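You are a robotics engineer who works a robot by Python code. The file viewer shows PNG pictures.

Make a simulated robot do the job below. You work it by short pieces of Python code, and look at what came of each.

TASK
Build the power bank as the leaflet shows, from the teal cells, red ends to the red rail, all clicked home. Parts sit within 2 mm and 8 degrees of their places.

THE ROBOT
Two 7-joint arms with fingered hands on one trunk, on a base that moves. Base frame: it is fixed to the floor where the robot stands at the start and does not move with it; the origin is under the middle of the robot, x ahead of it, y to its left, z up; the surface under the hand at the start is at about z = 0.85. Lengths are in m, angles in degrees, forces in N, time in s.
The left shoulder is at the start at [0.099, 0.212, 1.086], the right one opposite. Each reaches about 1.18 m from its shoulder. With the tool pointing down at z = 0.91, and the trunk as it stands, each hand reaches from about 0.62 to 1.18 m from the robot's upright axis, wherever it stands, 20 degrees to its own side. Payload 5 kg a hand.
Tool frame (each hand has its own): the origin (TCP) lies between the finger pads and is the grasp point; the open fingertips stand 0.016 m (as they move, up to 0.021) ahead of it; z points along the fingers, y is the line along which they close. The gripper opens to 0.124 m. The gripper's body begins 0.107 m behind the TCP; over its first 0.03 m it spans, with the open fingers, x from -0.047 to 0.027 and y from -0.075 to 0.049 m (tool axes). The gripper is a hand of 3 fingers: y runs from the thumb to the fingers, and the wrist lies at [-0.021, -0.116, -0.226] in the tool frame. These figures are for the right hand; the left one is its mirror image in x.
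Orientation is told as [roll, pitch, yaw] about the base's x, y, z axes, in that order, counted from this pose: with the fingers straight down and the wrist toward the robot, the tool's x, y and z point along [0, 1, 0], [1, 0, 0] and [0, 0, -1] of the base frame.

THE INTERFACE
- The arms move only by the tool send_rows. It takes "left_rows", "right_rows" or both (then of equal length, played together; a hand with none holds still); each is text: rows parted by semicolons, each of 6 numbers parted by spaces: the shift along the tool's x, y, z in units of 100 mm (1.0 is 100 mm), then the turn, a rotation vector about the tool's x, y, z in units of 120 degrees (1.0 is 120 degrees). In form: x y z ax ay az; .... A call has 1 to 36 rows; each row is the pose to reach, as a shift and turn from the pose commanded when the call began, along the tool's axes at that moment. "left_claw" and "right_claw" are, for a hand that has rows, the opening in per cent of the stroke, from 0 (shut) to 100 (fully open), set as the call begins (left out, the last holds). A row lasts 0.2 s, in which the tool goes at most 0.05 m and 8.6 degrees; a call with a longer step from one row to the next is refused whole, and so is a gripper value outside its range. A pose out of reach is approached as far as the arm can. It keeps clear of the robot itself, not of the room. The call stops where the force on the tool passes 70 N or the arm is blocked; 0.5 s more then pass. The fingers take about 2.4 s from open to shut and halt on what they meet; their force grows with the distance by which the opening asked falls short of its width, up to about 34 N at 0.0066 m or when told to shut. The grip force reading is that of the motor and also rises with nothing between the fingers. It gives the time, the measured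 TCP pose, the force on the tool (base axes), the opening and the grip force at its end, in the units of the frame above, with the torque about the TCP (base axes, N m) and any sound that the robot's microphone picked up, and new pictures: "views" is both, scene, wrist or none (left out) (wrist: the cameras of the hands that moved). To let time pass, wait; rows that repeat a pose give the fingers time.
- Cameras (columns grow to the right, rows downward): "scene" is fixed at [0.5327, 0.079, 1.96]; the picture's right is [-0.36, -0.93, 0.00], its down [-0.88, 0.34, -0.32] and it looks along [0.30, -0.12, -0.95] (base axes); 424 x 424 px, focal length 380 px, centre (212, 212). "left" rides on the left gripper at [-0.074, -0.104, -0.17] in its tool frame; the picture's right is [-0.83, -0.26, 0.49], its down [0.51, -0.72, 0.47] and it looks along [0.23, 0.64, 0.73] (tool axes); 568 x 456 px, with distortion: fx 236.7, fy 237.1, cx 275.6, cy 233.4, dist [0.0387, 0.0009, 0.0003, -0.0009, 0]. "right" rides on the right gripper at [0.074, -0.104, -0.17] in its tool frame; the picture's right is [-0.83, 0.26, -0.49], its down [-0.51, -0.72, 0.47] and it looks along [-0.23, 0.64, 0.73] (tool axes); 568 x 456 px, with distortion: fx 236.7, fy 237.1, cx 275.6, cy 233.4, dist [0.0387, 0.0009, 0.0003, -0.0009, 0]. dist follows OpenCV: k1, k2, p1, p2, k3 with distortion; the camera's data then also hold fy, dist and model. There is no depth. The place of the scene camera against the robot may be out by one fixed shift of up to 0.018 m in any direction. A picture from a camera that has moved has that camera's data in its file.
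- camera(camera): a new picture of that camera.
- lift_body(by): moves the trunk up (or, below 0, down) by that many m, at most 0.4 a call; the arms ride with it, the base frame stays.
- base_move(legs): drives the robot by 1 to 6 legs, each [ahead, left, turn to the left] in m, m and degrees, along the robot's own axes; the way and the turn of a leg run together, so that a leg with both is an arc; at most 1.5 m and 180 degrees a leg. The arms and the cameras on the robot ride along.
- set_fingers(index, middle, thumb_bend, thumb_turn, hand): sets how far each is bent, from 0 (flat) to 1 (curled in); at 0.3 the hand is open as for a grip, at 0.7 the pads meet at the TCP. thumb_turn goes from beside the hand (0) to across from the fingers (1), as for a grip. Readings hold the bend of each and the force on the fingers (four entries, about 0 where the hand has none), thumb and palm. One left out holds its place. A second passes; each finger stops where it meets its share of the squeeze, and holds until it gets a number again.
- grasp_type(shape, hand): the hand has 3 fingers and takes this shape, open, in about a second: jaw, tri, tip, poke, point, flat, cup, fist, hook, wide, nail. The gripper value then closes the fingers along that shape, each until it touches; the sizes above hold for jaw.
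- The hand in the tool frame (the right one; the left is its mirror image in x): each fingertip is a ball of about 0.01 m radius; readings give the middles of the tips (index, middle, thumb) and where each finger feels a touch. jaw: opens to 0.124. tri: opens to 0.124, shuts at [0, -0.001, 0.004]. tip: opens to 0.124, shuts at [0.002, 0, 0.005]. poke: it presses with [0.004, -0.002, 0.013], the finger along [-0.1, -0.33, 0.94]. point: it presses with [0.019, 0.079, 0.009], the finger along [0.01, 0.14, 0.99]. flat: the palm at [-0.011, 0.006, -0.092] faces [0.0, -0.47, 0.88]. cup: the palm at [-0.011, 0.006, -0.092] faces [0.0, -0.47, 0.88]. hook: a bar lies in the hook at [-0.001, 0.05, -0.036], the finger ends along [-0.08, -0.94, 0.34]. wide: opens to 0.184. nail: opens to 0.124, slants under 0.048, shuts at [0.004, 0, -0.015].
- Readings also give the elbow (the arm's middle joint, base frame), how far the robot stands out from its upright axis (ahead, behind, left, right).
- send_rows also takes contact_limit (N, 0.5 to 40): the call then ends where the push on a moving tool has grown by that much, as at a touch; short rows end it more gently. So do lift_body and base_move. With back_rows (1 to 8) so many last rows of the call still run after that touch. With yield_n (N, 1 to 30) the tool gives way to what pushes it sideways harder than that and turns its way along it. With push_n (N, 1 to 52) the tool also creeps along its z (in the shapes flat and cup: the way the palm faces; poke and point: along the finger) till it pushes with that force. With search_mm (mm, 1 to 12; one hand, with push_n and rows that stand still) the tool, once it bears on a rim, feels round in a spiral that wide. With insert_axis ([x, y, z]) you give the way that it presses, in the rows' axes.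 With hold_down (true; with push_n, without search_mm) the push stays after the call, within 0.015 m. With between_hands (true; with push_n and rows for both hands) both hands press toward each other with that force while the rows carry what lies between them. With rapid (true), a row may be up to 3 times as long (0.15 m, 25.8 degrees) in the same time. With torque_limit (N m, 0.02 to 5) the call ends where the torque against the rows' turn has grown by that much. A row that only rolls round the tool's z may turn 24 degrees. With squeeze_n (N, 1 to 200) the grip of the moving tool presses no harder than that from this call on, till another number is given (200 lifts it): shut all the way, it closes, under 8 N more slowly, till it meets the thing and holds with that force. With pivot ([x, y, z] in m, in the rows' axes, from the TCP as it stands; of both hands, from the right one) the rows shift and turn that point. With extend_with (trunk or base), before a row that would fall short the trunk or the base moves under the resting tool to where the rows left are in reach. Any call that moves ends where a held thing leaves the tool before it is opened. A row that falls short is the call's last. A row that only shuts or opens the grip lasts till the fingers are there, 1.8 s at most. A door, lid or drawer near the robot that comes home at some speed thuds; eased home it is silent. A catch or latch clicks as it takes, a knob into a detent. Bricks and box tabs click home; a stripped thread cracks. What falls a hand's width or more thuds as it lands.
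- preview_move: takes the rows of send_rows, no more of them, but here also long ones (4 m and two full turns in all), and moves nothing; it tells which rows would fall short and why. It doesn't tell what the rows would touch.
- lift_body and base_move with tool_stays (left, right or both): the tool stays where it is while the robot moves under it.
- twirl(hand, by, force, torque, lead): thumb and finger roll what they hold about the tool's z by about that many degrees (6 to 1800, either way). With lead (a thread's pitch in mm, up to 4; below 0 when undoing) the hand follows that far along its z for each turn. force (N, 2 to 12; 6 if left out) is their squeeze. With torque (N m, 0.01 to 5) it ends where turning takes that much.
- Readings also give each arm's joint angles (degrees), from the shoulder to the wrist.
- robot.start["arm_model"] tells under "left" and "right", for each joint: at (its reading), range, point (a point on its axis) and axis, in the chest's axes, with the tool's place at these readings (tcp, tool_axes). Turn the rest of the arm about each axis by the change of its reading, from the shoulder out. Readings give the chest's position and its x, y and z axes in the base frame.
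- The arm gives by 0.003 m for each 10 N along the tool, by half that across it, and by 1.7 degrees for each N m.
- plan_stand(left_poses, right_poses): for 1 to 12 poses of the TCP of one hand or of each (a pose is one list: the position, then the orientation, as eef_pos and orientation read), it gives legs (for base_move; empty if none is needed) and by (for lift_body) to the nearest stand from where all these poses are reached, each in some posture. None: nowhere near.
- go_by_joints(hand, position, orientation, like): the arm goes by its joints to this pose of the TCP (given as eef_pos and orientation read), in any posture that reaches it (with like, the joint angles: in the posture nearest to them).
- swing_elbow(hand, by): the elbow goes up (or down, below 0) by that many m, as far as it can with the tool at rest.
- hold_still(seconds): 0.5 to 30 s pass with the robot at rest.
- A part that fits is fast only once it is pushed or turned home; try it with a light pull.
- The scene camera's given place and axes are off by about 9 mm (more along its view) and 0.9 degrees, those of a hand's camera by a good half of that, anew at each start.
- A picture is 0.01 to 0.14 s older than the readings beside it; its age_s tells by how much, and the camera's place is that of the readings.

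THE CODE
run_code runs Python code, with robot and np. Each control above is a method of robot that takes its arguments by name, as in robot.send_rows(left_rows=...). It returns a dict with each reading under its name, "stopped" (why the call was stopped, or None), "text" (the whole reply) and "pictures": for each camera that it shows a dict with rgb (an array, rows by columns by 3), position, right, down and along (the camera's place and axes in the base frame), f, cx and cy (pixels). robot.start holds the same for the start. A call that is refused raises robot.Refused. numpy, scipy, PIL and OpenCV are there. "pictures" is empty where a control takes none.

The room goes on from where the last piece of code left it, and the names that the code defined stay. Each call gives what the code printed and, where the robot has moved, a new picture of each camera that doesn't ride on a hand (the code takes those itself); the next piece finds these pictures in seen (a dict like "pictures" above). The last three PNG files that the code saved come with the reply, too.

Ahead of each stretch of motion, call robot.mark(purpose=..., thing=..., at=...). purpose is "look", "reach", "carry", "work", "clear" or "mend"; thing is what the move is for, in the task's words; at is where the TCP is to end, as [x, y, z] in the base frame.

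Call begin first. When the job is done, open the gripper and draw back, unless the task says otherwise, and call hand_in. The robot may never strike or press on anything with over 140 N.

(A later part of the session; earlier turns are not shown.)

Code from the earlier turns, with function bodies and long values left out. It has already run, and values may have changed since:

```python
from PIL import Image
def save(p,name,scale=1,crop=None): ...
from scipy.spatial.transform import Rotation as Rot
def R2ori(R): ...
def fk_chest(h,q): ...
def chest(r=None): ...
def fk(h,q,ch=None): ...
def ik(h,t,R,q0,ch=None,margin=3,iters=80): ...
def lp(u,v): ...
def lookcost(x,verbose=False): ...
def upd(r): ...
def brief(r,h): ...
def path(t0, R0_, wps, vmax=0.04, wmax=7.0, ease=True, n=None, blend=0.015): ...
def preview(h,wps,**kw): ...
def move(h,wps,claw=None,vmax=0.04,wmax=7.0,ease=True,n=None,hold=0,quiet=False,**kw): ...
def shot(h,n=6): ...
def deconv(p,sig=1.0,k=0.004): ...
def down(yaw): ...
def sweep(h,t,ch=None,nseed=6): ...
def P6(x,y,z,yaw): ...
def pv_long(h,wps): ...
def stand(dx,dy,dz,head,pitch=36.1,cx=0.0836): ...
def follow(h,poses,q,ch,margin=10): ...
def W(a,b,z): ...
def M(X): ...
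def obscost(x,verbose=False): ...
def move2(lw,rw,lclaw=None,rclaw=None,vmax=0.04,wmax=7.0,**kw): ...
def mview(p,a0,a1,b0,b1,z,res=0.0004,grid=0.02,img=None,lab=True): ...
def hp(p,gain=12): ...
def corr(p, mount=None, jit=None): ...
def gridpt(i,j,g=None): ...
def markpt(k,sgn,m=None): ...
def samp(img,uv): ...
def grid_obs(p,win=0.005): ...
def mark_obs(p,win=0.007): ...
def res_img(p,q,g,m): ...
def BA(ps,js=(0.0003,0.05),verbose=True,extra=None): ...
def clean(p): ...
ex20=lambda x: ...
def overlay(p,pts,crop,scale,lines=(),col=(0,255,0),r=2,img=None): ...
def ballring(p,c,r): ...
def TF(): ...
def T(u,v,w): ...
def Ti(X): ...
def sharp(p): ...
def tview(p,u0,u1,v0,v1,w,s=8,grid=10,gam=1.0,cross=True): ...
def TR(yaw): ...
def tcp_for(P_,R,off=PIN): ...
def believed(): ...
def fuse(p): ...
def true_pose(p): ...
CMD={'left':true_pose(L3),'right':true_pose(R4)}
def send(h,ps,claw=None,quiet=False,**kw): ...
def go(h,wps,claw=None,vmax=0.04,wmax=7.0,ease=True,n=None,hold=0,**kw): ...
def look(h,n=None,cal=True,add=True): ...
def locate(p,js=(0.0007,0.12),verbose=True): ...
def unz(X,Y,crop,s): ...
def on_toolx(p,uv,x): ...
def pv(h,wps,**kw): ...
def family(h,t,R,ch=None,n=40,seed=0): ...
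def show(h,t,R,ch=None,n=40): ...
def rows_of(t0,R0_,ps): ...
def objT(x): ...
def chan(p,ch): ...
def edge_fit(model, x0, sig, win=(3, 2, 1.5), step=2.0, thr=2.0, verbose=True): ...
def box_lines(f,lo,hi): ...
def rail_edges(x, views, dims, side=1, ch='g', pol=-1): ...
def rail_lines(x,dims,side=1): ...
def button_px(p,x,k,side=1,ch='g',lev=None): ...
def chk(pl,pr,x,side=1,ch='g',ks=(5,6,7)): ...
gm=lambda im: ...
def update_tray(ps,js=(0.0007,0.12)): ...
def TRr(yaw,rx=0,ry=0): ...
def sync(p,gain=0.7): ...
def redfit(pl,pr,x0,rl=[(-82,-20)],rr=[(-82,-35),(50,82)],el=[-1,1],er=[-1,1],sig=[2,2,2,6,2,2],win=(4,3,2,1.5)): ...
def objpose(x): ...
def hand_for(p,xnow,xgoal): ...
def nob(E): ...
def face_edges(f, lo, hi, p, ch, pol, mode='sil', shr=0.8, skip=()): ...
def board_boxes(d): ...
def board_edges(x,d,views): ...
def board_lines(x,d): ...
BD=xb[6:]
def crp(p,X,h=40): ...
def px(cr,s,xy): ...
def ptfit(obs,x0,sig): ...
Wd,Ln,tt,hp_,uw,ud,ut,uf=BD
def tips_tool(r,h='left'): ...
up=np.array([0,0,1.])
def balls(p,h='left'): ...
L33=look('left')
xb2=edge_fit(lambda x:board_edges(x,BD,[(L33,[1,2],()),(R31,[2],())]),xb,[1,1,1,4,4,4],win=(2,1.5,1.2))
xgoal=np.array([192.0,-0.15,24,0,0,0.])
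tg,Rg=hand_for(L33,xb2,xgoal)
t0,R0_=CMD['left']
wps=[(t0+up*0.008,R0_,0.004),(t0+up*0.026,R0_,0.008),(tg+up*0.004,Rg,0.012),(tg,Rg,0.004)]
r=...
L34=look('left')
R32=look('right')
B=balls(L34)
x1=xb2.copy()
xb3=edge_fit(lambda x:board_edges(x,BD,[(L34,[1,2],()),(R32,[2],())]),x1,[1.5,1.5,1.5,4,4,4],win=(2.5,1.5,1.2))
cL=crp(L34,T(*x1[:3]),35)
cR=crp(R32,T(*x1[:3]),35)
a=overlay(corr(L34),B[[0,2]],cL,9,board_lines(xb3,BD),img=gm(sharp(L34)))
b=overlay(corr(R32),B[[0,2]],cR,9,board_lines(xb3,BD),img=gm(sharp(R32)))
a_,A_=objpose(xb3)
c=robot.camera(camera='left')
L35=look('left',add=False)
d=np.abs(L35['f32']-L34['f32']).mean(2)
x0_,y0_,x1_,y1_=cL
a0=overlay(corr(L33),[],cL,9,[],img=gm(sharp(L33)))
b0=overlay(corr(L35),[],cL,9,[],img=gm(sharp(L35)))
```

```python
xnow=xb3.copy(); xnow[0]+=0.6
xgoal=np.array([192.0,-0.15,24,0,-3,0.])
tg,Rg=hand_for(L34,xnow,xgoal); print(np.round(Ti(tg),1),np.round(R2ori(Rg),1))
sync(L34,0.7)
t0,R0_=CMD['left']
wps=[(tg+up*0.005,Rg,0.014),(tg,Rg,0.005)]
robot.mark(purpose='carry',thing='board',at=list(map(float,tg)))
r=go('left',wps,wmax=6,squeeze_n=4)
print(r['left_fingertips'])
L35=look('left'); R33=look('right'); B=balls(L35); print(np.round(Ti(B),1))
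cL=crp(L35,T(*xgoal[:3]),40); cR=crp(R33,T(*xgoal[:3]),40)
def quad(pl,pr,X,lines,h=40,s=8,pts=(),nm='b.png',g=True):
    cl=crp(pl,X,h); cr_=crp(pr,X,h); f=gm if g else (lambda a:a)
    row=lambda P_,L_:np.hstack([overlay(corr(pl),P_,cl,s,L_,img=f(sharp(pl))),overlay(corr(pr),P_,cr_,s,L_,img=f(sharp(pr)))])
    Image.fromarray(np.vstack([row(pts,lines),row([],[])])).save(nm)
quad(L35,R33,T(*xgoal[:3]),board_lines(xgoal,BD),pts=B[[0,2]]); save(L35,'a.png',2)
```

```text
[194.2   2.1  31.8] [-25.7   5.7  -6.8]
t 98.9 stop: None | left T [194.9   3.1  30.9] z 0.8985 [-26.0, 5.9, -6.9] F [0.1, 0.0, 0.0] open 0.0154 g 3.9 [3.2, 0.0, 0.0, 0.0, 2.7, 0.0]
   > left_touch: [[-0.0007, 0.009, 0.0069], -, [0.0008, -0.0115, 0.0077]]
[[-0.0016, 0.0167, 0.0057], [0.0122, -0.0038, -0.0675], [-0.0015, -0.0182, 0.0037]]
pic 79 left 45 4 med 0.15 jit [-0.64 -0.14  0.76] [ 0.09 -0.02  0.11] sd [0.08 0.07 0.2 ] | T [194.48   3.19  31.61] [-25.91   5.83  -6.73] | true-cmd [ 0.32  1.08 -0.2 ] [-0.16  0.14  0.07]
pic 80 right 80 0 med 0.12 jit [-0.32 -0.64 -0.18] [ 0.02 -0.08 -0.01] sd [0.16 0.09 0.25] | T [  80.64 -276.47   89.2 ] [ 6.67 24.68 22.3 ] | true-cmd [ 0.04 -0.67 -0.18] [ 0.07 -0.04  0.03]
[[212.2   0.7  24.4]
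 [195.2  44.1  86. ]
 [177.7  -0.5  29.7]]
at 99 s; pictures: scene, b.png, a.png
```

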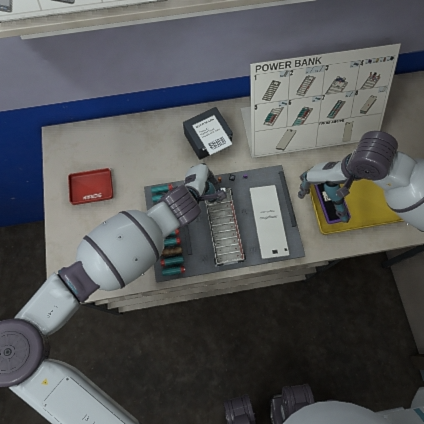

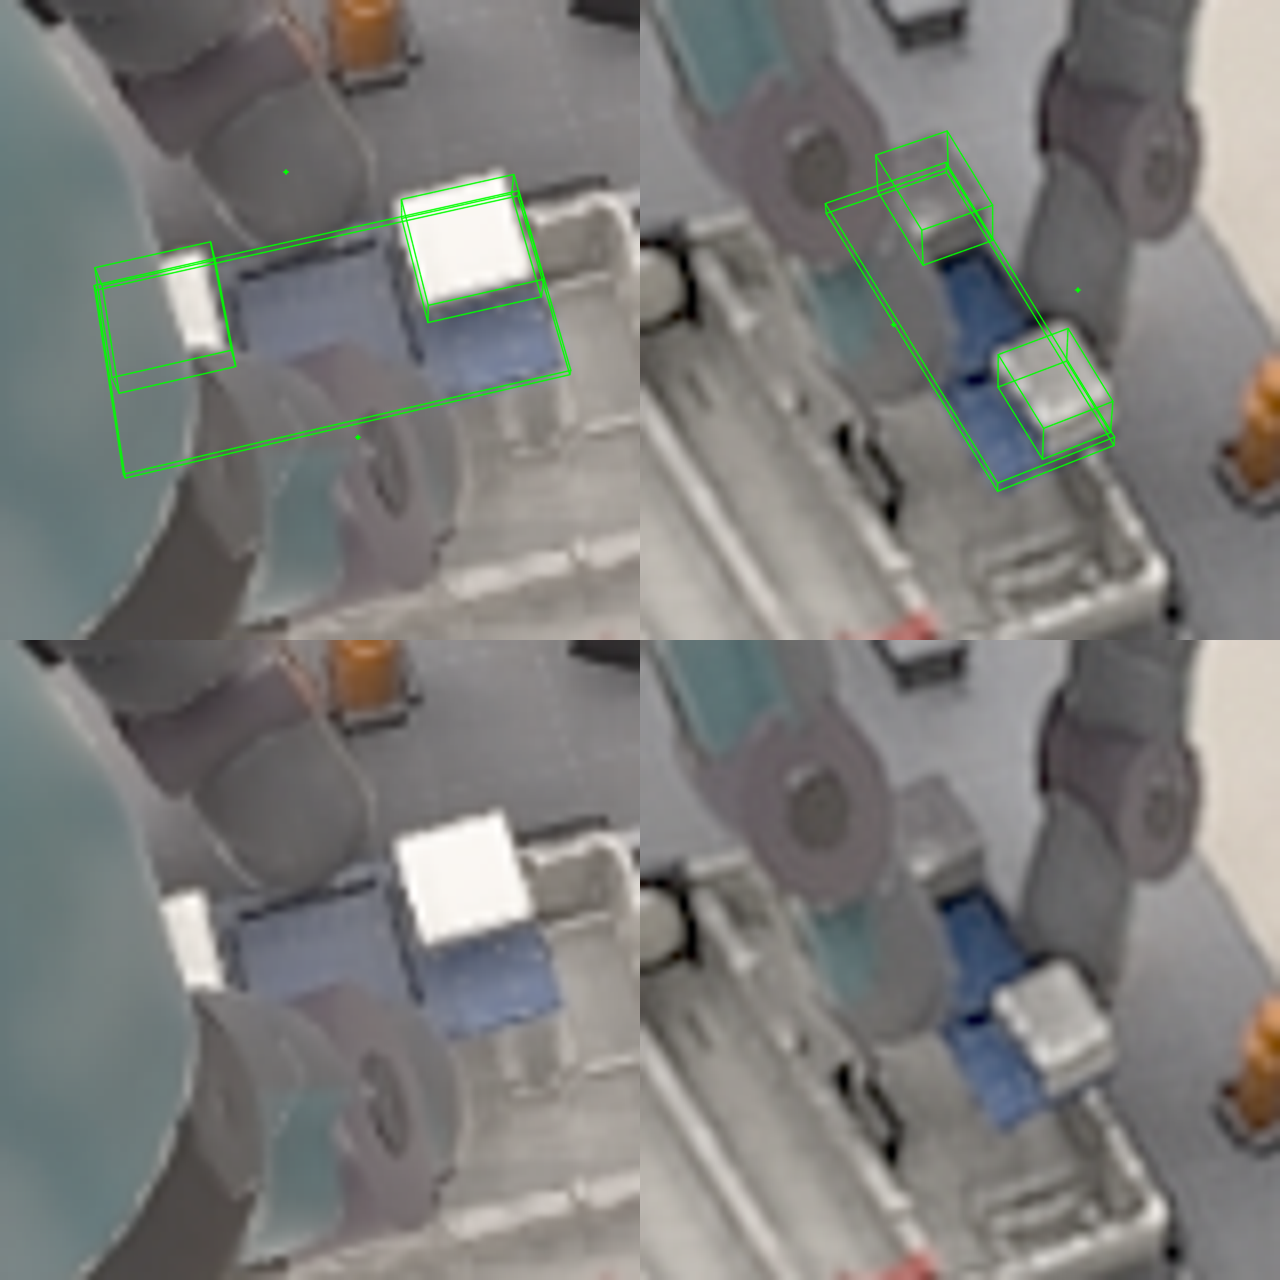

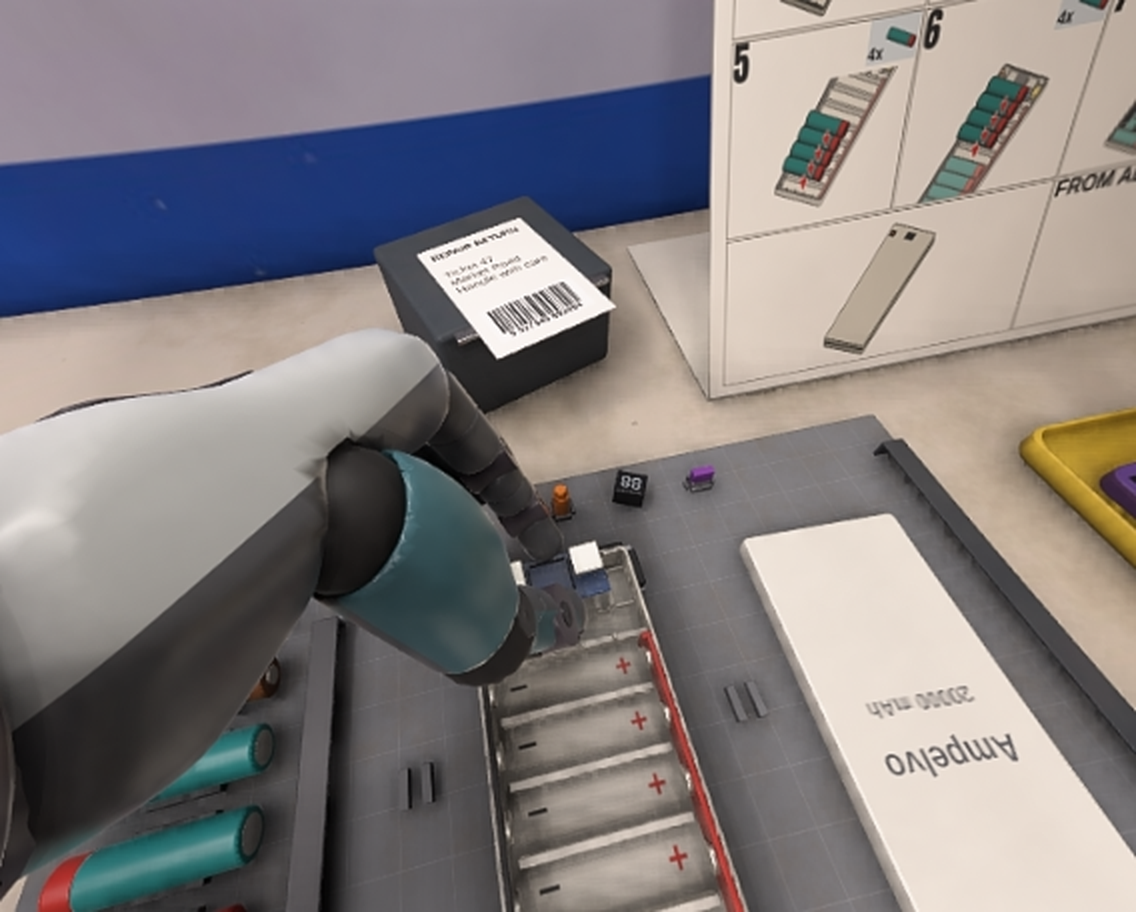

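```python
def seg(f,p,A,B,I,pol,ch):
    A=np.array(A,float);B=np.array(B,float); return (p,f(A),f(B),f((A+B)/2+np.array(I,float))-f((A+B)/2),pol,ch)
def bmodel(x,pl,pr):
    f=objT(x); Bx=board_boxes(BD); E=[]
    E+=face_edges(f,*Bx[2],pl,'g',1,'top',shr=1.5)
    E+=[seg(f,pl,(-Wd/2,-24,0.8),(-Wd/2,-12,0.8),(1,0,0),1,'blue'),seg(f,pl,(-10,-Ln/2,tt),(-2,-Ln/2,tt),(0,1,0),1,'blue'),
        seg(f,pl,(uf-ud+1,hp_-uw/2,ut),(uf-1,hp_-uw/2,ut),(0,1,0),1,'g'),seg(f,pl,(uf,hp_-uw/2+1,ut),(uf,hp_-uw/2+3.5,ut),(-1,0,0),1,'g')]
    E+=[seg(f,pr,(-Wd/2,-24,0),(-Wd/2,-9,0),(1,0,0),1,'blue'),seg(f,pr,(-10,-Ln/2,0),(-3,-Ln/2,0),(0,1,0),1,'blue'),
        seg(f,pr,(uf-ud+1,-hp_+uw/2,ut),(uf-1,-hp_+uw/2,ut),(0,-1,0),1,'g'),seg(f,pr,(uf,-hp_+uw/2-1,ut),(uf,-hp_-uw/2+4,ut),(-1,0,0),1,'g'),
        seg(f,pr,(uf-ud,-hp_+uw/2-1,tt),(uf-ud,-hp_-uw/2+1,tt),(1,0,0),-1,'blue'),
        seg(f,pr,(uf-ud+3,hp_-uw/2,tt),(uf-1,hp_-uw/2,tt),(0,1,0),1,'g')]
    return E
xb4=edge_fit(lambda x:bmodel(x,L35,R33),xgoal+[0,1,0,0,0,0],[1.5,1.5,1.5,4,4,4],win=(2,1.5,1.2))
quad(L35,R33,T(*xgoal[:3]),board_lines(xb4,BD),h=30,s=10,pts=B[[0,2]])
a_,A_=objpose(xb4); print(np.round((B[[0,2]]-a_)@A_*1000,1))
```

```text
x [191.87   0.61  23.65  -0.37  -3.35   1.96] 
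sd [0.16 0.06 0.14 0.45 0.99 0.34]
79:5/0.14 79:5/0.26 79:6/0.12 79:6/0.01 79:7/-0.24 79:4/0.07 79:6/0.03 79:1/0.09 80:6/-0.08 80:3/-0.12 80:4/-0.05 80:3/-0.18 80:5/0.58 80:3/-0.09
[[ 20.4  -0.6  -0.4]
 [-13.8  -0.7   6.9]]
at 99 s; pictures: b.png
```

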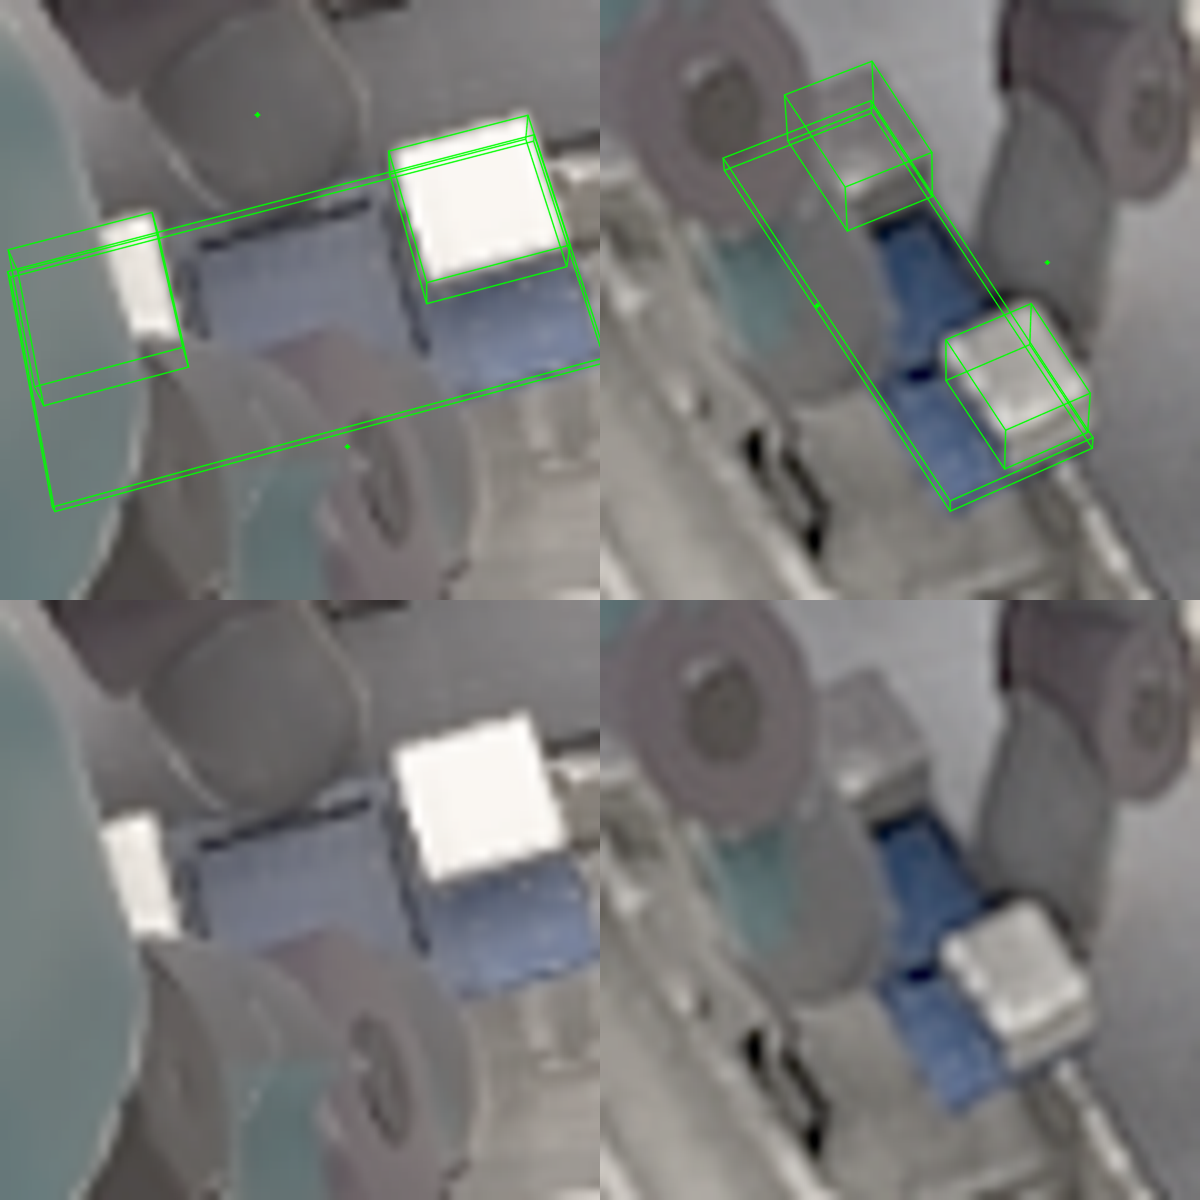

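```python
def nudge_to(p,xnow,xgoal,h='left'):
    # command = present command moved by the same rigid motion as the object needs
    a,A=objpose(xnow); b,B_=objpose(xgoal); D_=B_@A.T; t0,R0_=CMD[h]
    t,R=true_pose(p)
    return t0+(b+D_@(t-a)-t),D_@R0_
xn=xb4.copy(); xn[5]=1.7
xgoal=np.array([192.0,-0.15,21.2,0,-3.3,0.])
tg,Rg=nudge_to(L35,xn,xgoal)
r=go('left',[(tg,Rg,0.001)],contact_limit=2,n=3)
print(r['left_fingertips'])
L36=look('left'); R34=look('right'); B=balls(L36); print(np.round(Ti(B),1))
xb5=edge_fit(lambda x:bmodel(x,L36,R34),xgoal,[1.5,1.5,1.5,4,4,4],win=(2,1.5,1.2))
quad(L36,R34,T(*xgoal[:3]),board_lines(xb5,BD),h=35,s=9,pts=B[[0,2]])
```

```text
t 100.0 stop: None | left T [194.6   1.8  29. ] z 0.8966 [-25.6, 5.7, -8.5] F [-0.3, -0.2, -0.3] open 0.0154 g 4.1 [3.2, 0.0, 0.0, 0.1, 2.7, 0.1]
   > left_touch: [[-0.0008, 0.0085, 0.007], -, [0.001, -0.0104, 0.0075]]
[[-0.0016, 0.0167, 0.0057], [0.0122, -0.0038, -0.0675], [-0.0015, -0.0182, 0.0037]]
pic 81 left 46 4 med 0.16 jit [-0.19  0.25  0.34] [ 0.18 -0.03  0.03] sd [0.08 0.07 0.16] | T [194.66   1.94  28.86] [-25.4    5.67  -8.5 ] | true-cmd [ 0.29  0.72 -0.51] [-0.04 -0.07 -0.07]
pic 82 right 78 0 med 0.11 jit [-0.17 -0.61 -0.06] [-0.02 -0.02 -0.01] sd [0.17 0.09 0.26] | T [  80.74 -275.9    89.49] [ 6.64 24.76 22.3 ] | true-cmd [ 0.14 -0.1   0.11] [0.02 0.02 0.04]
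[[212.3  -1.1  21.7]
 [196.5  42.3  83.6]
 [177.8  -1.2  26.9]]
x [192.19  -0.5   20.45   0.39  -3.89   0.29] 
sd [0.16 0.06 0.14 0.47 1.03 0.35]
81:5/0.08 81:5/0.27 81:6/0.11 81:6/-0.02 81:7/-0.31 81:4/0.05 81:6/0.09 81:1/0.02 82:6/0.00 82:3/-0.16 82:4/-0.02 82:3/-0.19 82:4/0.31 82:3/-0.06
at 100 s; pictures: scene, b.png
```

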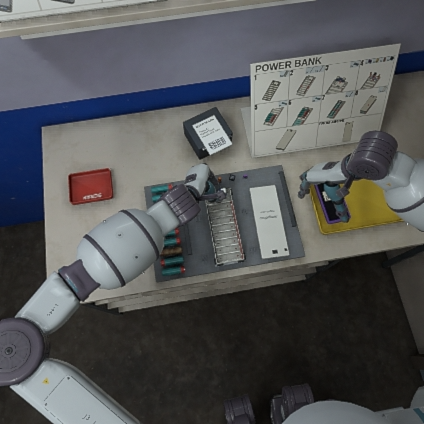

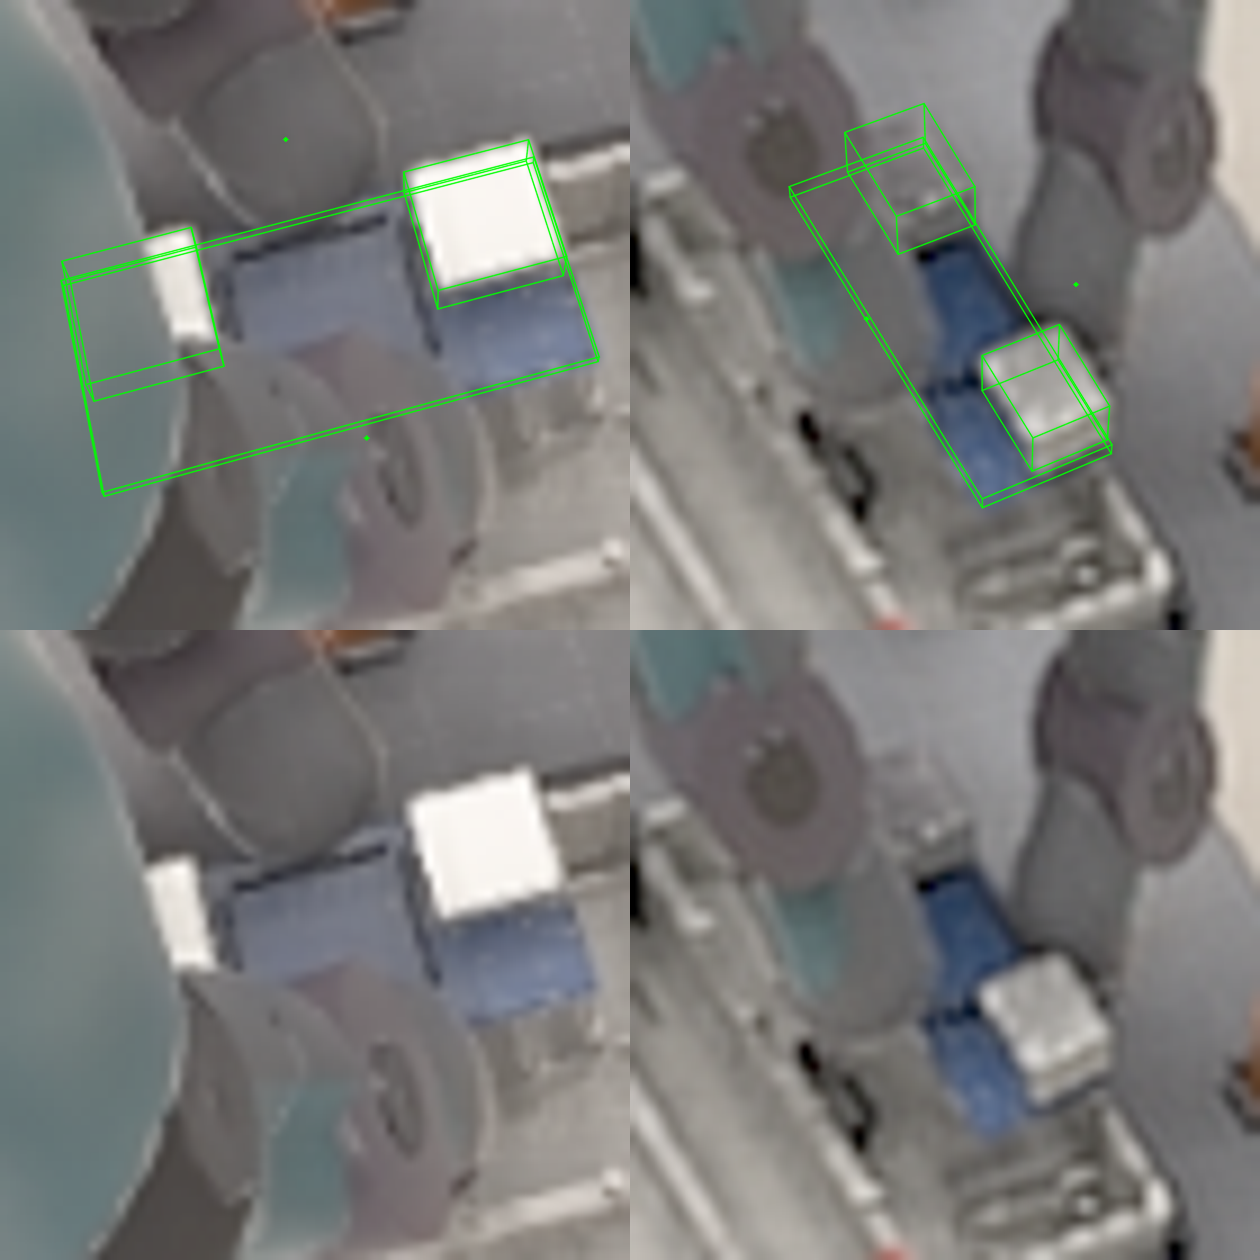

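```python
o,eu,ev=TF()
t0,R0_=CMD['left']
r=go('left',[(t0+(0.35*ev-0.15*eu-0.8*up)/1000,R0_,0.001)],contact_limit=1.5,n=2)
L37=look('left'); R35=look('right'); B=balls(L37); print(np.round(Ti(B),1))
xb5=edge_fit(lambda x:bmodel(x,L37,R35),xgoal+[0,0,-1.4,0,0,0],[1.5,1.5,1.5,4,4,4],win=(2,1.5,1.2))
```

```text
t 100.6 stop: None | left T [194.2   0.6  27.9] z 0.8955 [-25.5, 5.9, -8.5] F [0.1, 0.0, -0.2] open 0.0154 g 3.9 [3.2, 0.1, 0.1, 0.0, 2.7, 0.0]
   > left_touch: [[-0.0012, 0.0092, 0.0067], -, [0.0007, -0.0111, 0.0077]]
pic 83 left 47 4 med 0.20 jit [ 0.65 -0.02  0.58] [ 0.14 -0.11  0.01] sd [0.08 0.07 0.16] | T [194.61   1.39  28.26] [-25.41   5.79  -8.48] | true-cmd [ 0.39 -0.18 -0.31] [-0.04  0.05 -0.06]
pic 84 right 81 0 med 0.11 jit [-0.08 -0.58  0.  ] [-0.03  0.03  0.  ] sd [0.16 0.09 0.26] | T [  80.85 -276.04   89.39] [ 6.65 24.8  22.31] | true-cmd [ 0.25 -0.25  0.02] [0.01 0.07 0.05]
[[212.3  -1.6  21.1]
 [196.6  41.8  83. ]
 [177.7  -1.8  26.3]]
x [192.14  -1.03  19.81   0.84  -4.17   0.53] 
sd [0.17 0.06 0.17 0.54 1.06 0.36]
83:5/0.11 83:5/0.23 83:6/0.14 83:6/-0.03 83:7/-0.35 83:4/0.02 83:6/0.13 83:1/-0.05 84:6/-0.06 84:3/-0.20 84:4/-0.04 84:3/-0.08 84:5/0.33 84:2/-0.08
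at 101 s; pictures: scene
```

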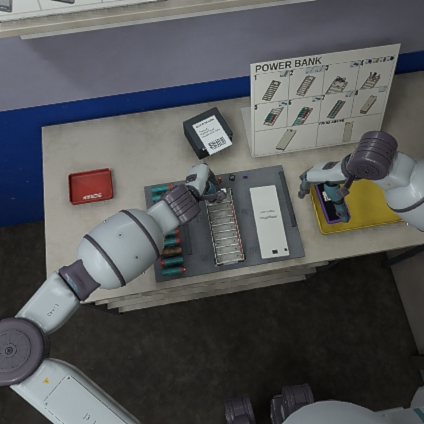

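```python
t0,R0_=CMD['left']
r=go('left',[(t0+(0.65*ev-0.1*eu)/1000,Rot.from_rotvec(np.radians(-0.3)*up).as_matrix()@R0_,0.001)],n=1)
L38=look('left'); R36=look('right'); B=balls(L38); print(np.round(Ti(B),1))
xb5=edge_fit(lambda x:bmodel(x,L38,R36),xgoal+[0,0,-1.4,0,0,0],[1.5,1.5,1.5,4,4,4],win=(2,1.5,1.2))
```

```text
t 101.1 stop: None | left T [194.2   1.9  27.5] z 0.8951 [-25.5, 5.9, -8.5] F [-0.5, -0.4, 0.0] open 0.0154 g 4.4 [3.3, 0.0, 0.0, 0.0, 2.7, 0.0]
   > left_touch: [[-0.0004, 0.0088, 0.007], -, [0.0003, -0.0097, 0.0081]]
pic 85 left 46 4 med 0.17 jit [0.5  0.19 1.17] [ 0.09 -0.1   0.03] sd [0.08 0.07 0.16] | T [194.73   2.22  28.22] [-25.4    5.73  -8.49] | true-cmd [ 0.61 -0.   -0.35] [-0.04 -0.01  0.23]
pic 86 right 81 0 med 0.13 jit [-0.18 -0.58 -0.09] [-0.   -0.02 -0.01] sd [0.17 0.09 0.26] | T [  80.72 -276.16   89.3 ] [ 6.66 24.74 22.31] | true-cmd [ 0.12 -0.36 -0.08] [0.04 0.02 0.04]
[[212.4  -0.8  21. ]
 [196.6  42.6  83. ]
 [177.8  -0.9  26.3]]
x [192.29  -0.23  19.71   0.48  -4.25   0.39] 
sd [0.16 0.06 0.15 0.47 1.06 0.35]
85:5/0.10 85:5/0.24 85:6/0.14 85:6/-0.03 85:7/-0.31 85:4/0.03 85:6/0.12 85:1/-0.04 86:6/-0.04 86:3/-0.23 86:4/-0.07 86:3/-0.25 86:4/0.37 86:3/-0.08
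at 101 s; pictures: scene
```

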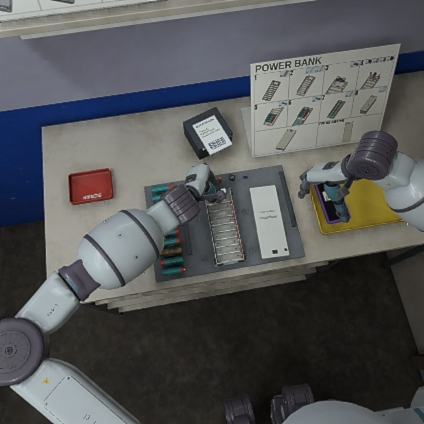

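```python
r=send('left',[CMD['left']],claw=22)
L39=look('left'); R37=look('right'); B=balls(L39); print(np.round(Ti(B),1))
xs=np.array([192.0,-0.15,1.7,0,0,0.])
quad(L39,R37,T(*xs[:3]),board_lines(xs,BD),h=35,s=9)
```

```text
t 102.6 stop: None | left T [194.2   1.9  27.5] z 0.8951 [-25.5, 5.9, -8.5] F [0.0, -0.3, 0.6] open 0.0276 g 0.0 [0.0, 0.0, 0.0, 0.0, 0.0, 0.0]
   > left_mean force: [-0.12, 0.01, -0.16]
   > right_mean force: [0.01, 0.01, 0.04]
pic 87 left 46 4 med 0.19 jit [0.48 0.19 1.14] [ 0.09 -0.1   0.03] sd [0.08 0.07 0.17] | T [194.75   2.28  28.24] [-25.4    5.73  -8.49] | true-cmd [ 0.63  0.06 -0.33] [-0.04 -0.01  0.23]
pic 88 right 77 0 med 0.11 jit [-0.16 -0.54 -0.15] [-0.01 -0.03  0.01] sd [0.17 0.09 0.26] | T [  80.73 -276.13   89.24] [ 6.65 24.74 22.32] | true-cmd [ 0.13 -0.34 -0.14] [0.04 0.01 0.06]
[[220.   -0.5  21.2]
 [197.1  39.4  76.2]
 [170.8   0.   25.8]]
at 103 s; pictures: scene, b.png
```

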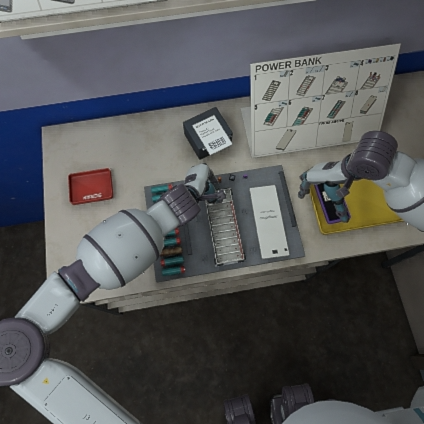

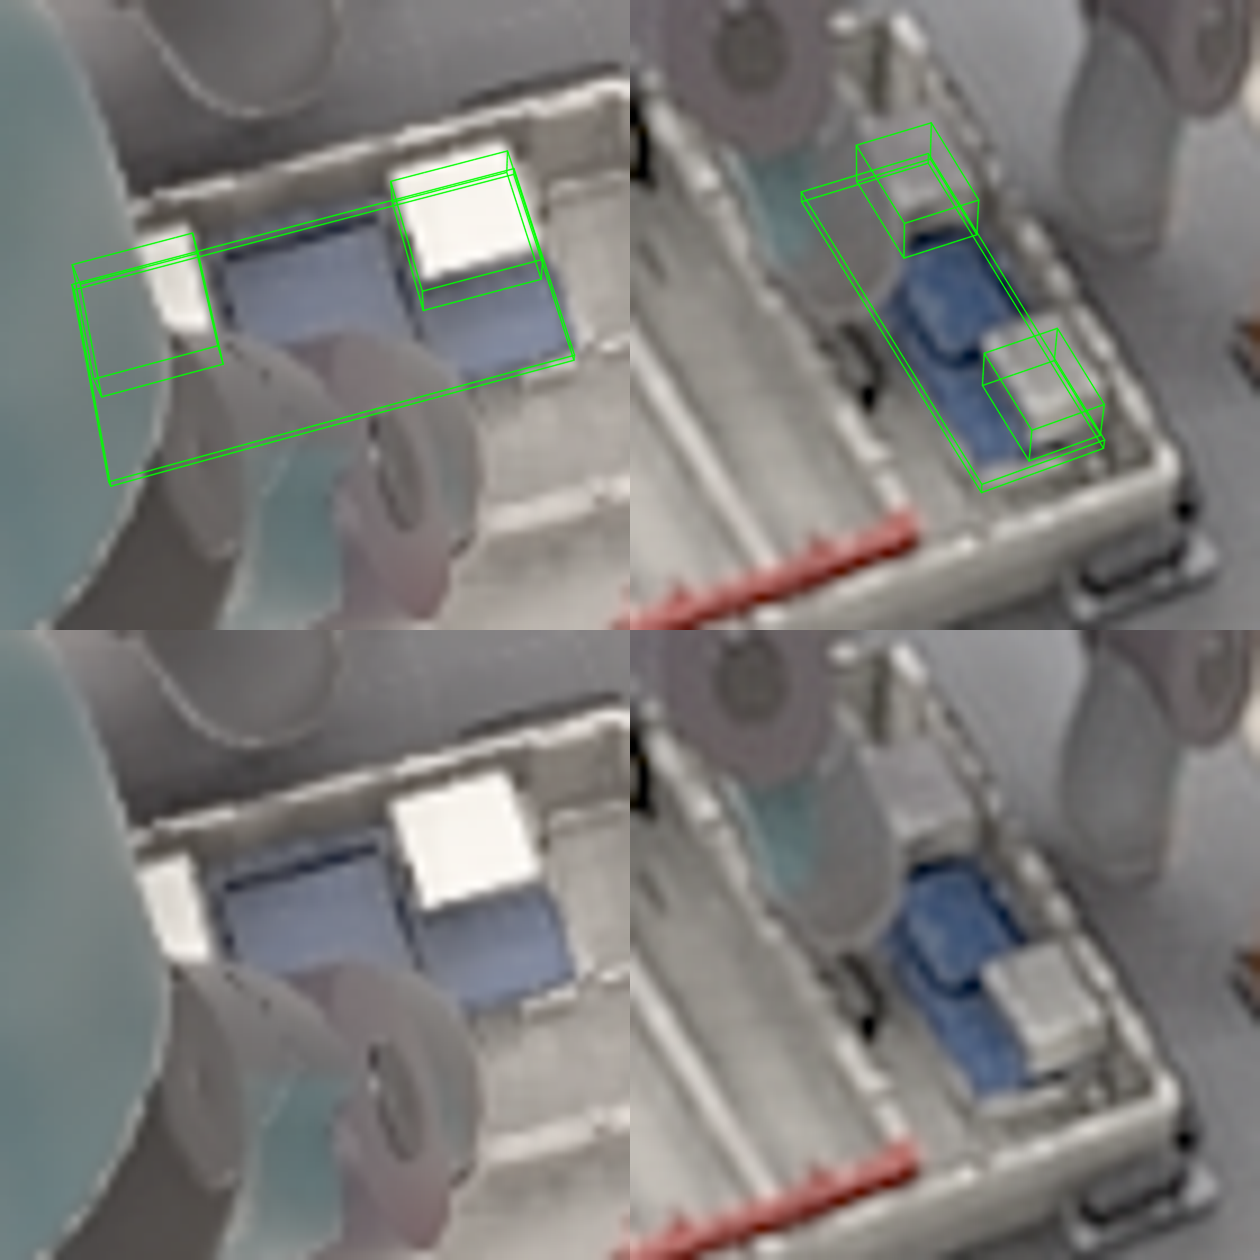

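```python
xb6=edge_fit(lambda x:bmodel(x,L39,R37),xs+[0,0.2,2,0,0,0],[1.5,1.5,1.5,4,6,4],win=(2,1.5,1.2))
quad(L39,R37,T(*xs[:3]),board_lines(xb6,BD),h=30,s=10)
f=objT(xb6)
for s in (-1,1):
  for q in (-1,1): print(s,q,np.round(Ti(f((s*Wd/2,q*Ln/2,0))),1))
```

```text
x [191.03  -0.02   5.51   0.7    5.19   0.8 ] 
sd [0.17 0.07 0.19 0.59 1.08 0.43]
87:5/0.09 87:5/0.25 87:5/0.13 87:5/-0.12 87:6/-0.21 87:4/-0.05 87:5/0.10 87:1/-0.16 88:6/-0.15 88:2/0.09 88:4/0.04 88:3/0.51 88:4/0.28 88:2/0.05
-1 -1 [180.6 -25.2   6.2]
-1 1 [180.   24.9   6.8]
1 -1 [202.1 -24.9   4.2]
1 1 [201.5  25.2   4.8]
at 103 s; pictures: b.png
```

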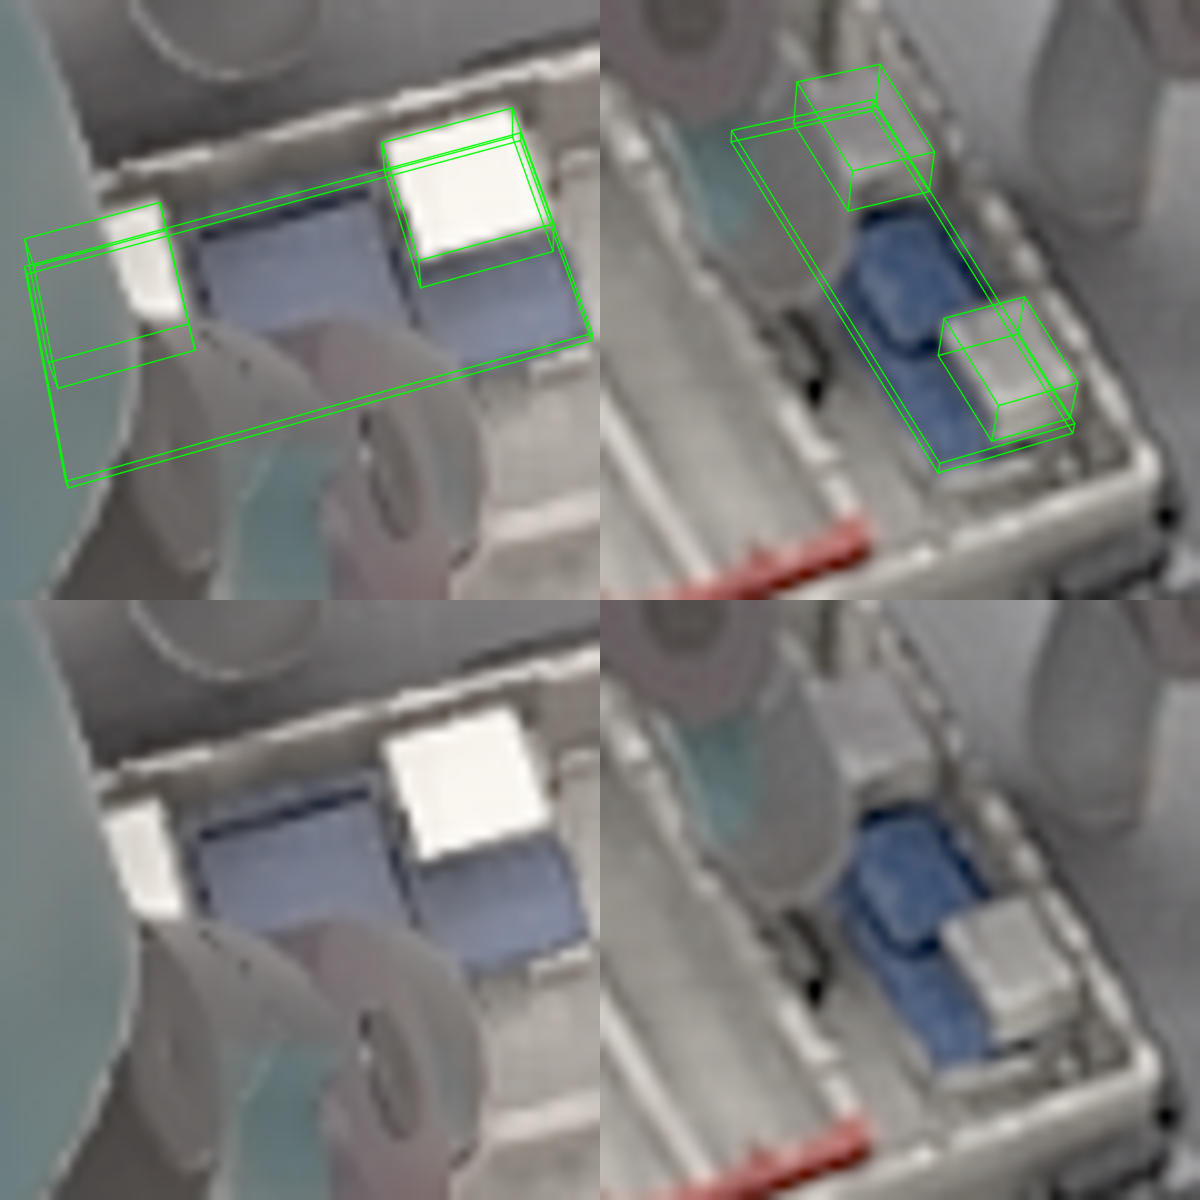

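```python
sync(L39,0.7)
t0,R0_=CMD['left']
tg=T(190,0,46); Rg=TR(-90)
wps=[(t0+up*0.012,R0_,0.008),(tg,Rg)]
print(pv('left',wps,wmax=8))
robot.mark(purpose='reach',thing='board',at=list(map(float,tg)))
r=go('left',wps,wmax=8)
L40=look('left'); R38=look('right')
quad(L40,R38,T(*xs[:3]),board_lines(xb6,BD),h=35,s=9); save(L40,'a.png',2)
```

```text
15 every row is in reach
True
t 106.1 stop: None | left T [189.1  -0.8  44.4] z 0.912 [-0.1, -0.1, -100.9] F [-0.6, 0.1, 0.3] open 0.0278 g 0.2 [0.0, 0.0, 0.0, 0.1, 0.1, 0.0]
pic 89 left 61 8 med 0.16 jit [0.24 1.2  1.28] [0.1  0.09 0.07] sd [0.08 0.07 0.13] | T [189.02   0.48  46.01] [  -0.19   -0.02 -100.75] | true-cmd [-0.98  0.48  0.01] [ 0.02  0.19 -0.42]
pic 90 right 83 0 med 0.14 jit [-0.26 -0.79 -0.28] [ 0.01 -0.06 -0.  ] sd [0.16 0.09 0.26] | T [  80.54 -276.41   89.26] [ 6.65 24.7  22.31] | true-cmd [-0.06 -0.61 -0.12] [ 0.05 -0.03  0.05]
at 106 s; pictures: scene, b.png, a.png
```

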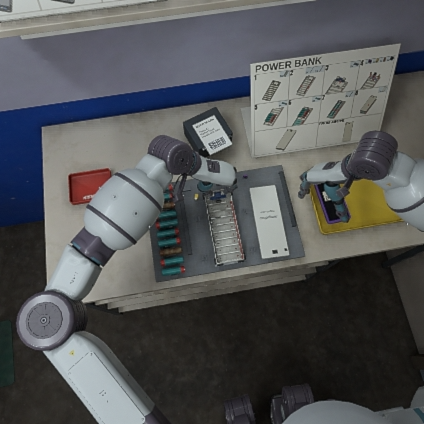

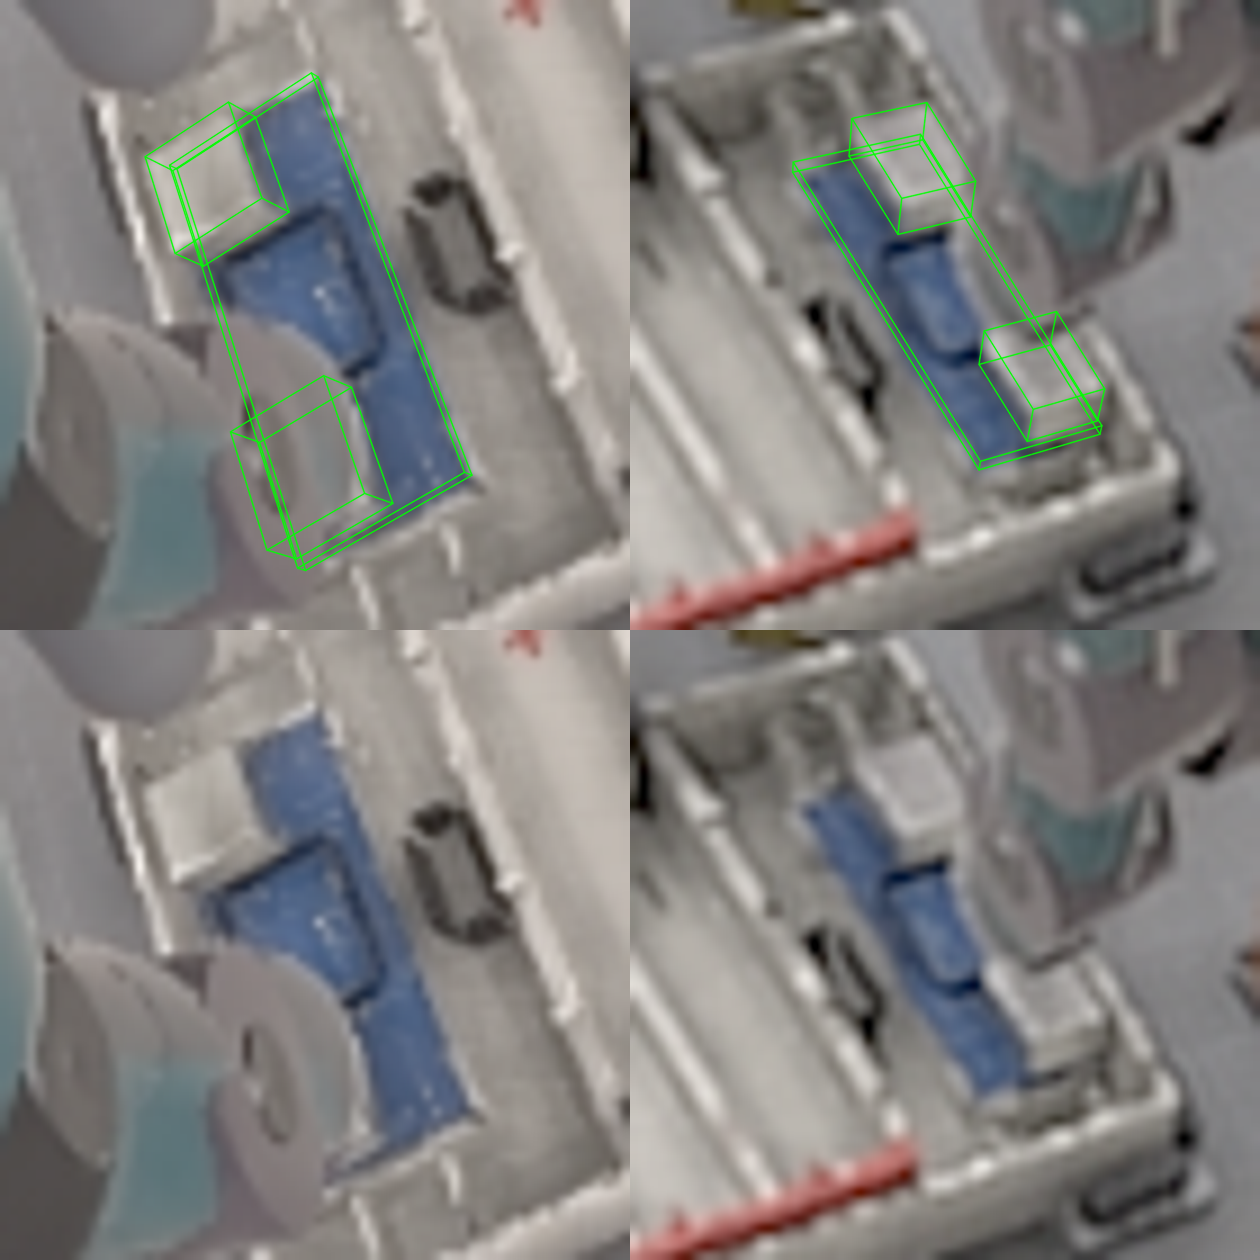

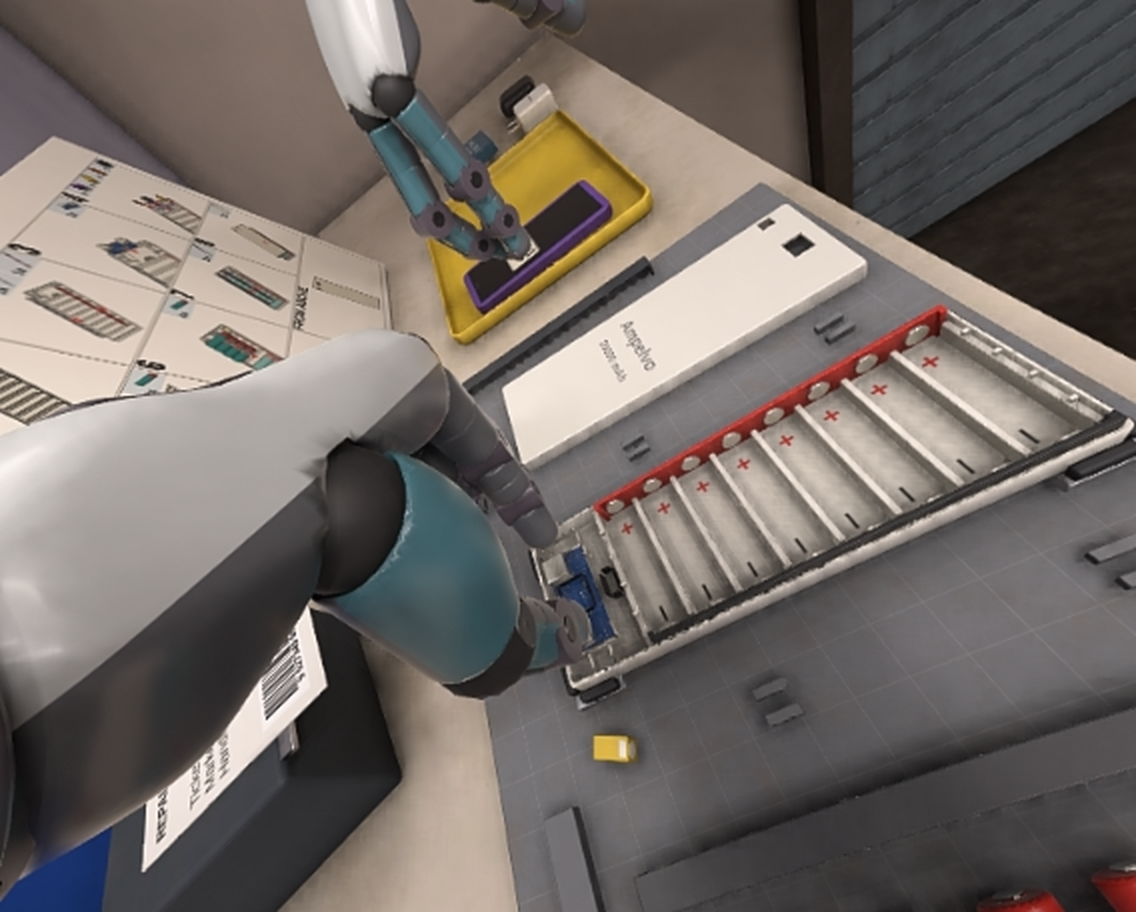

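```python
def bmodel2(x,pl):
    f=objT(x)
    return [seg(f,pl,(-Wd/2,-23,0),(-Wd/2,23,0),(1,0,0),1,'blue'),seg(f,pl,(-10,-Ln/2,tt),(-3,-Ln/2,tt),(0,1,0),1,'blue'),seg(f,pl,(-10,Ln/2,0),(-3,Ln/2,0),(0,-1,0),1,'blue'),
            seg(f,pl,(uf-ud,-hp_-uw/2+2,tt),(uf-ud,-hp_+uw/2-1,tt),(1,0,0),-1,'blue'),seg(f,pl,(Wd/2,-10,tt),(Wd/2,-4,tt),(-1,0,0),1,'blue')]
def bmodel3(x,pr):
    f=objT(x)
    return [seg(f,pr,(-Wd/2,-23,0),(-Wd/2,23,0),(1,0,0),1,'blue'),seg(f,pr,(-10,Ln/2,tt),(-4,Ln/2,tt),(0,-1,0),1,'blue'),seg(f,pr,(-10,-Ln/2,0),(-3,-Ln/2,0),(0,1,0),1,'blue')]
xb7=edge_fit(lambda x:bmodel(x,L39,R37)[:8]+bmodel2(x,L40),xb6,[1.5,1.5,1.5,4,6,4],win=(2,1.5,1.2))
xb8=edge_fit(lambda x:bmodel(x,L39,R37)+bmodel2(x,L40)+bmodel3(x,R38),xb6,[1.5,1.5,1.5,4,6,4],win=(2,1.5,1.2))
for xx in (xb7,xb8):
  f=objT(xx); print([np.round(Ti(f((s*Wd/2,q*Ln/2,0))),1).tolist() for s in (-1,1) for q in (-1,1)])
quad(L40,L39,T(*xs[:3]),board_lines(xb8,BD),h=32,s=10,g=False)
```

```text
x [191.84  -0.04   4.52   1.17   0.81   0.94] 
sd [0.12 0.09 0.34 0.51 1.32 0.29]
87:5/0.01 87:5/0.23 87:5/0.30 87:5/0.11 87:6/-0.38 87:4/-0.27 87:5/0.20 87:1/0.06 89:22/-0.02 89:3/0.17 89:4/-0.03 89:3/0.95 89:2/-0.55
x [191.55  -0.06   5.05  -0.34   1.91   0.29] 
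sd [0.1  0.06 0.13 0.4  0.89 0.24]
87:5/0.05 87:5/0.28 87:5/0.26 87:5/0.10 87:6/-0.30 87:4/-0.16 87:5/0.07 87:1/0.04 88:6/-0.08 88:2/0.27 88:4/0.13 88:3/0.75 88:4/0.17 88:3/0.36 89:22/0.04 89:3/0.73 89:4/0.02 89:2/0.89 89:2/-0.68 90:18/-0.04 90:2/0.72 90:2/0.35
[[181.4, -25.3, 4.2], [180.6, 24.8, 5.2], [203.0, -24.9, 3.9], [202.2, 25.2, 4.9]]
[[180.9, -25.2, 5.6], [180.6, 24.9, 5.3], [202.5, -25.0, 4.8], [202.2, 25.0, 4.5]]
at 106 s; pictures: b.png
```

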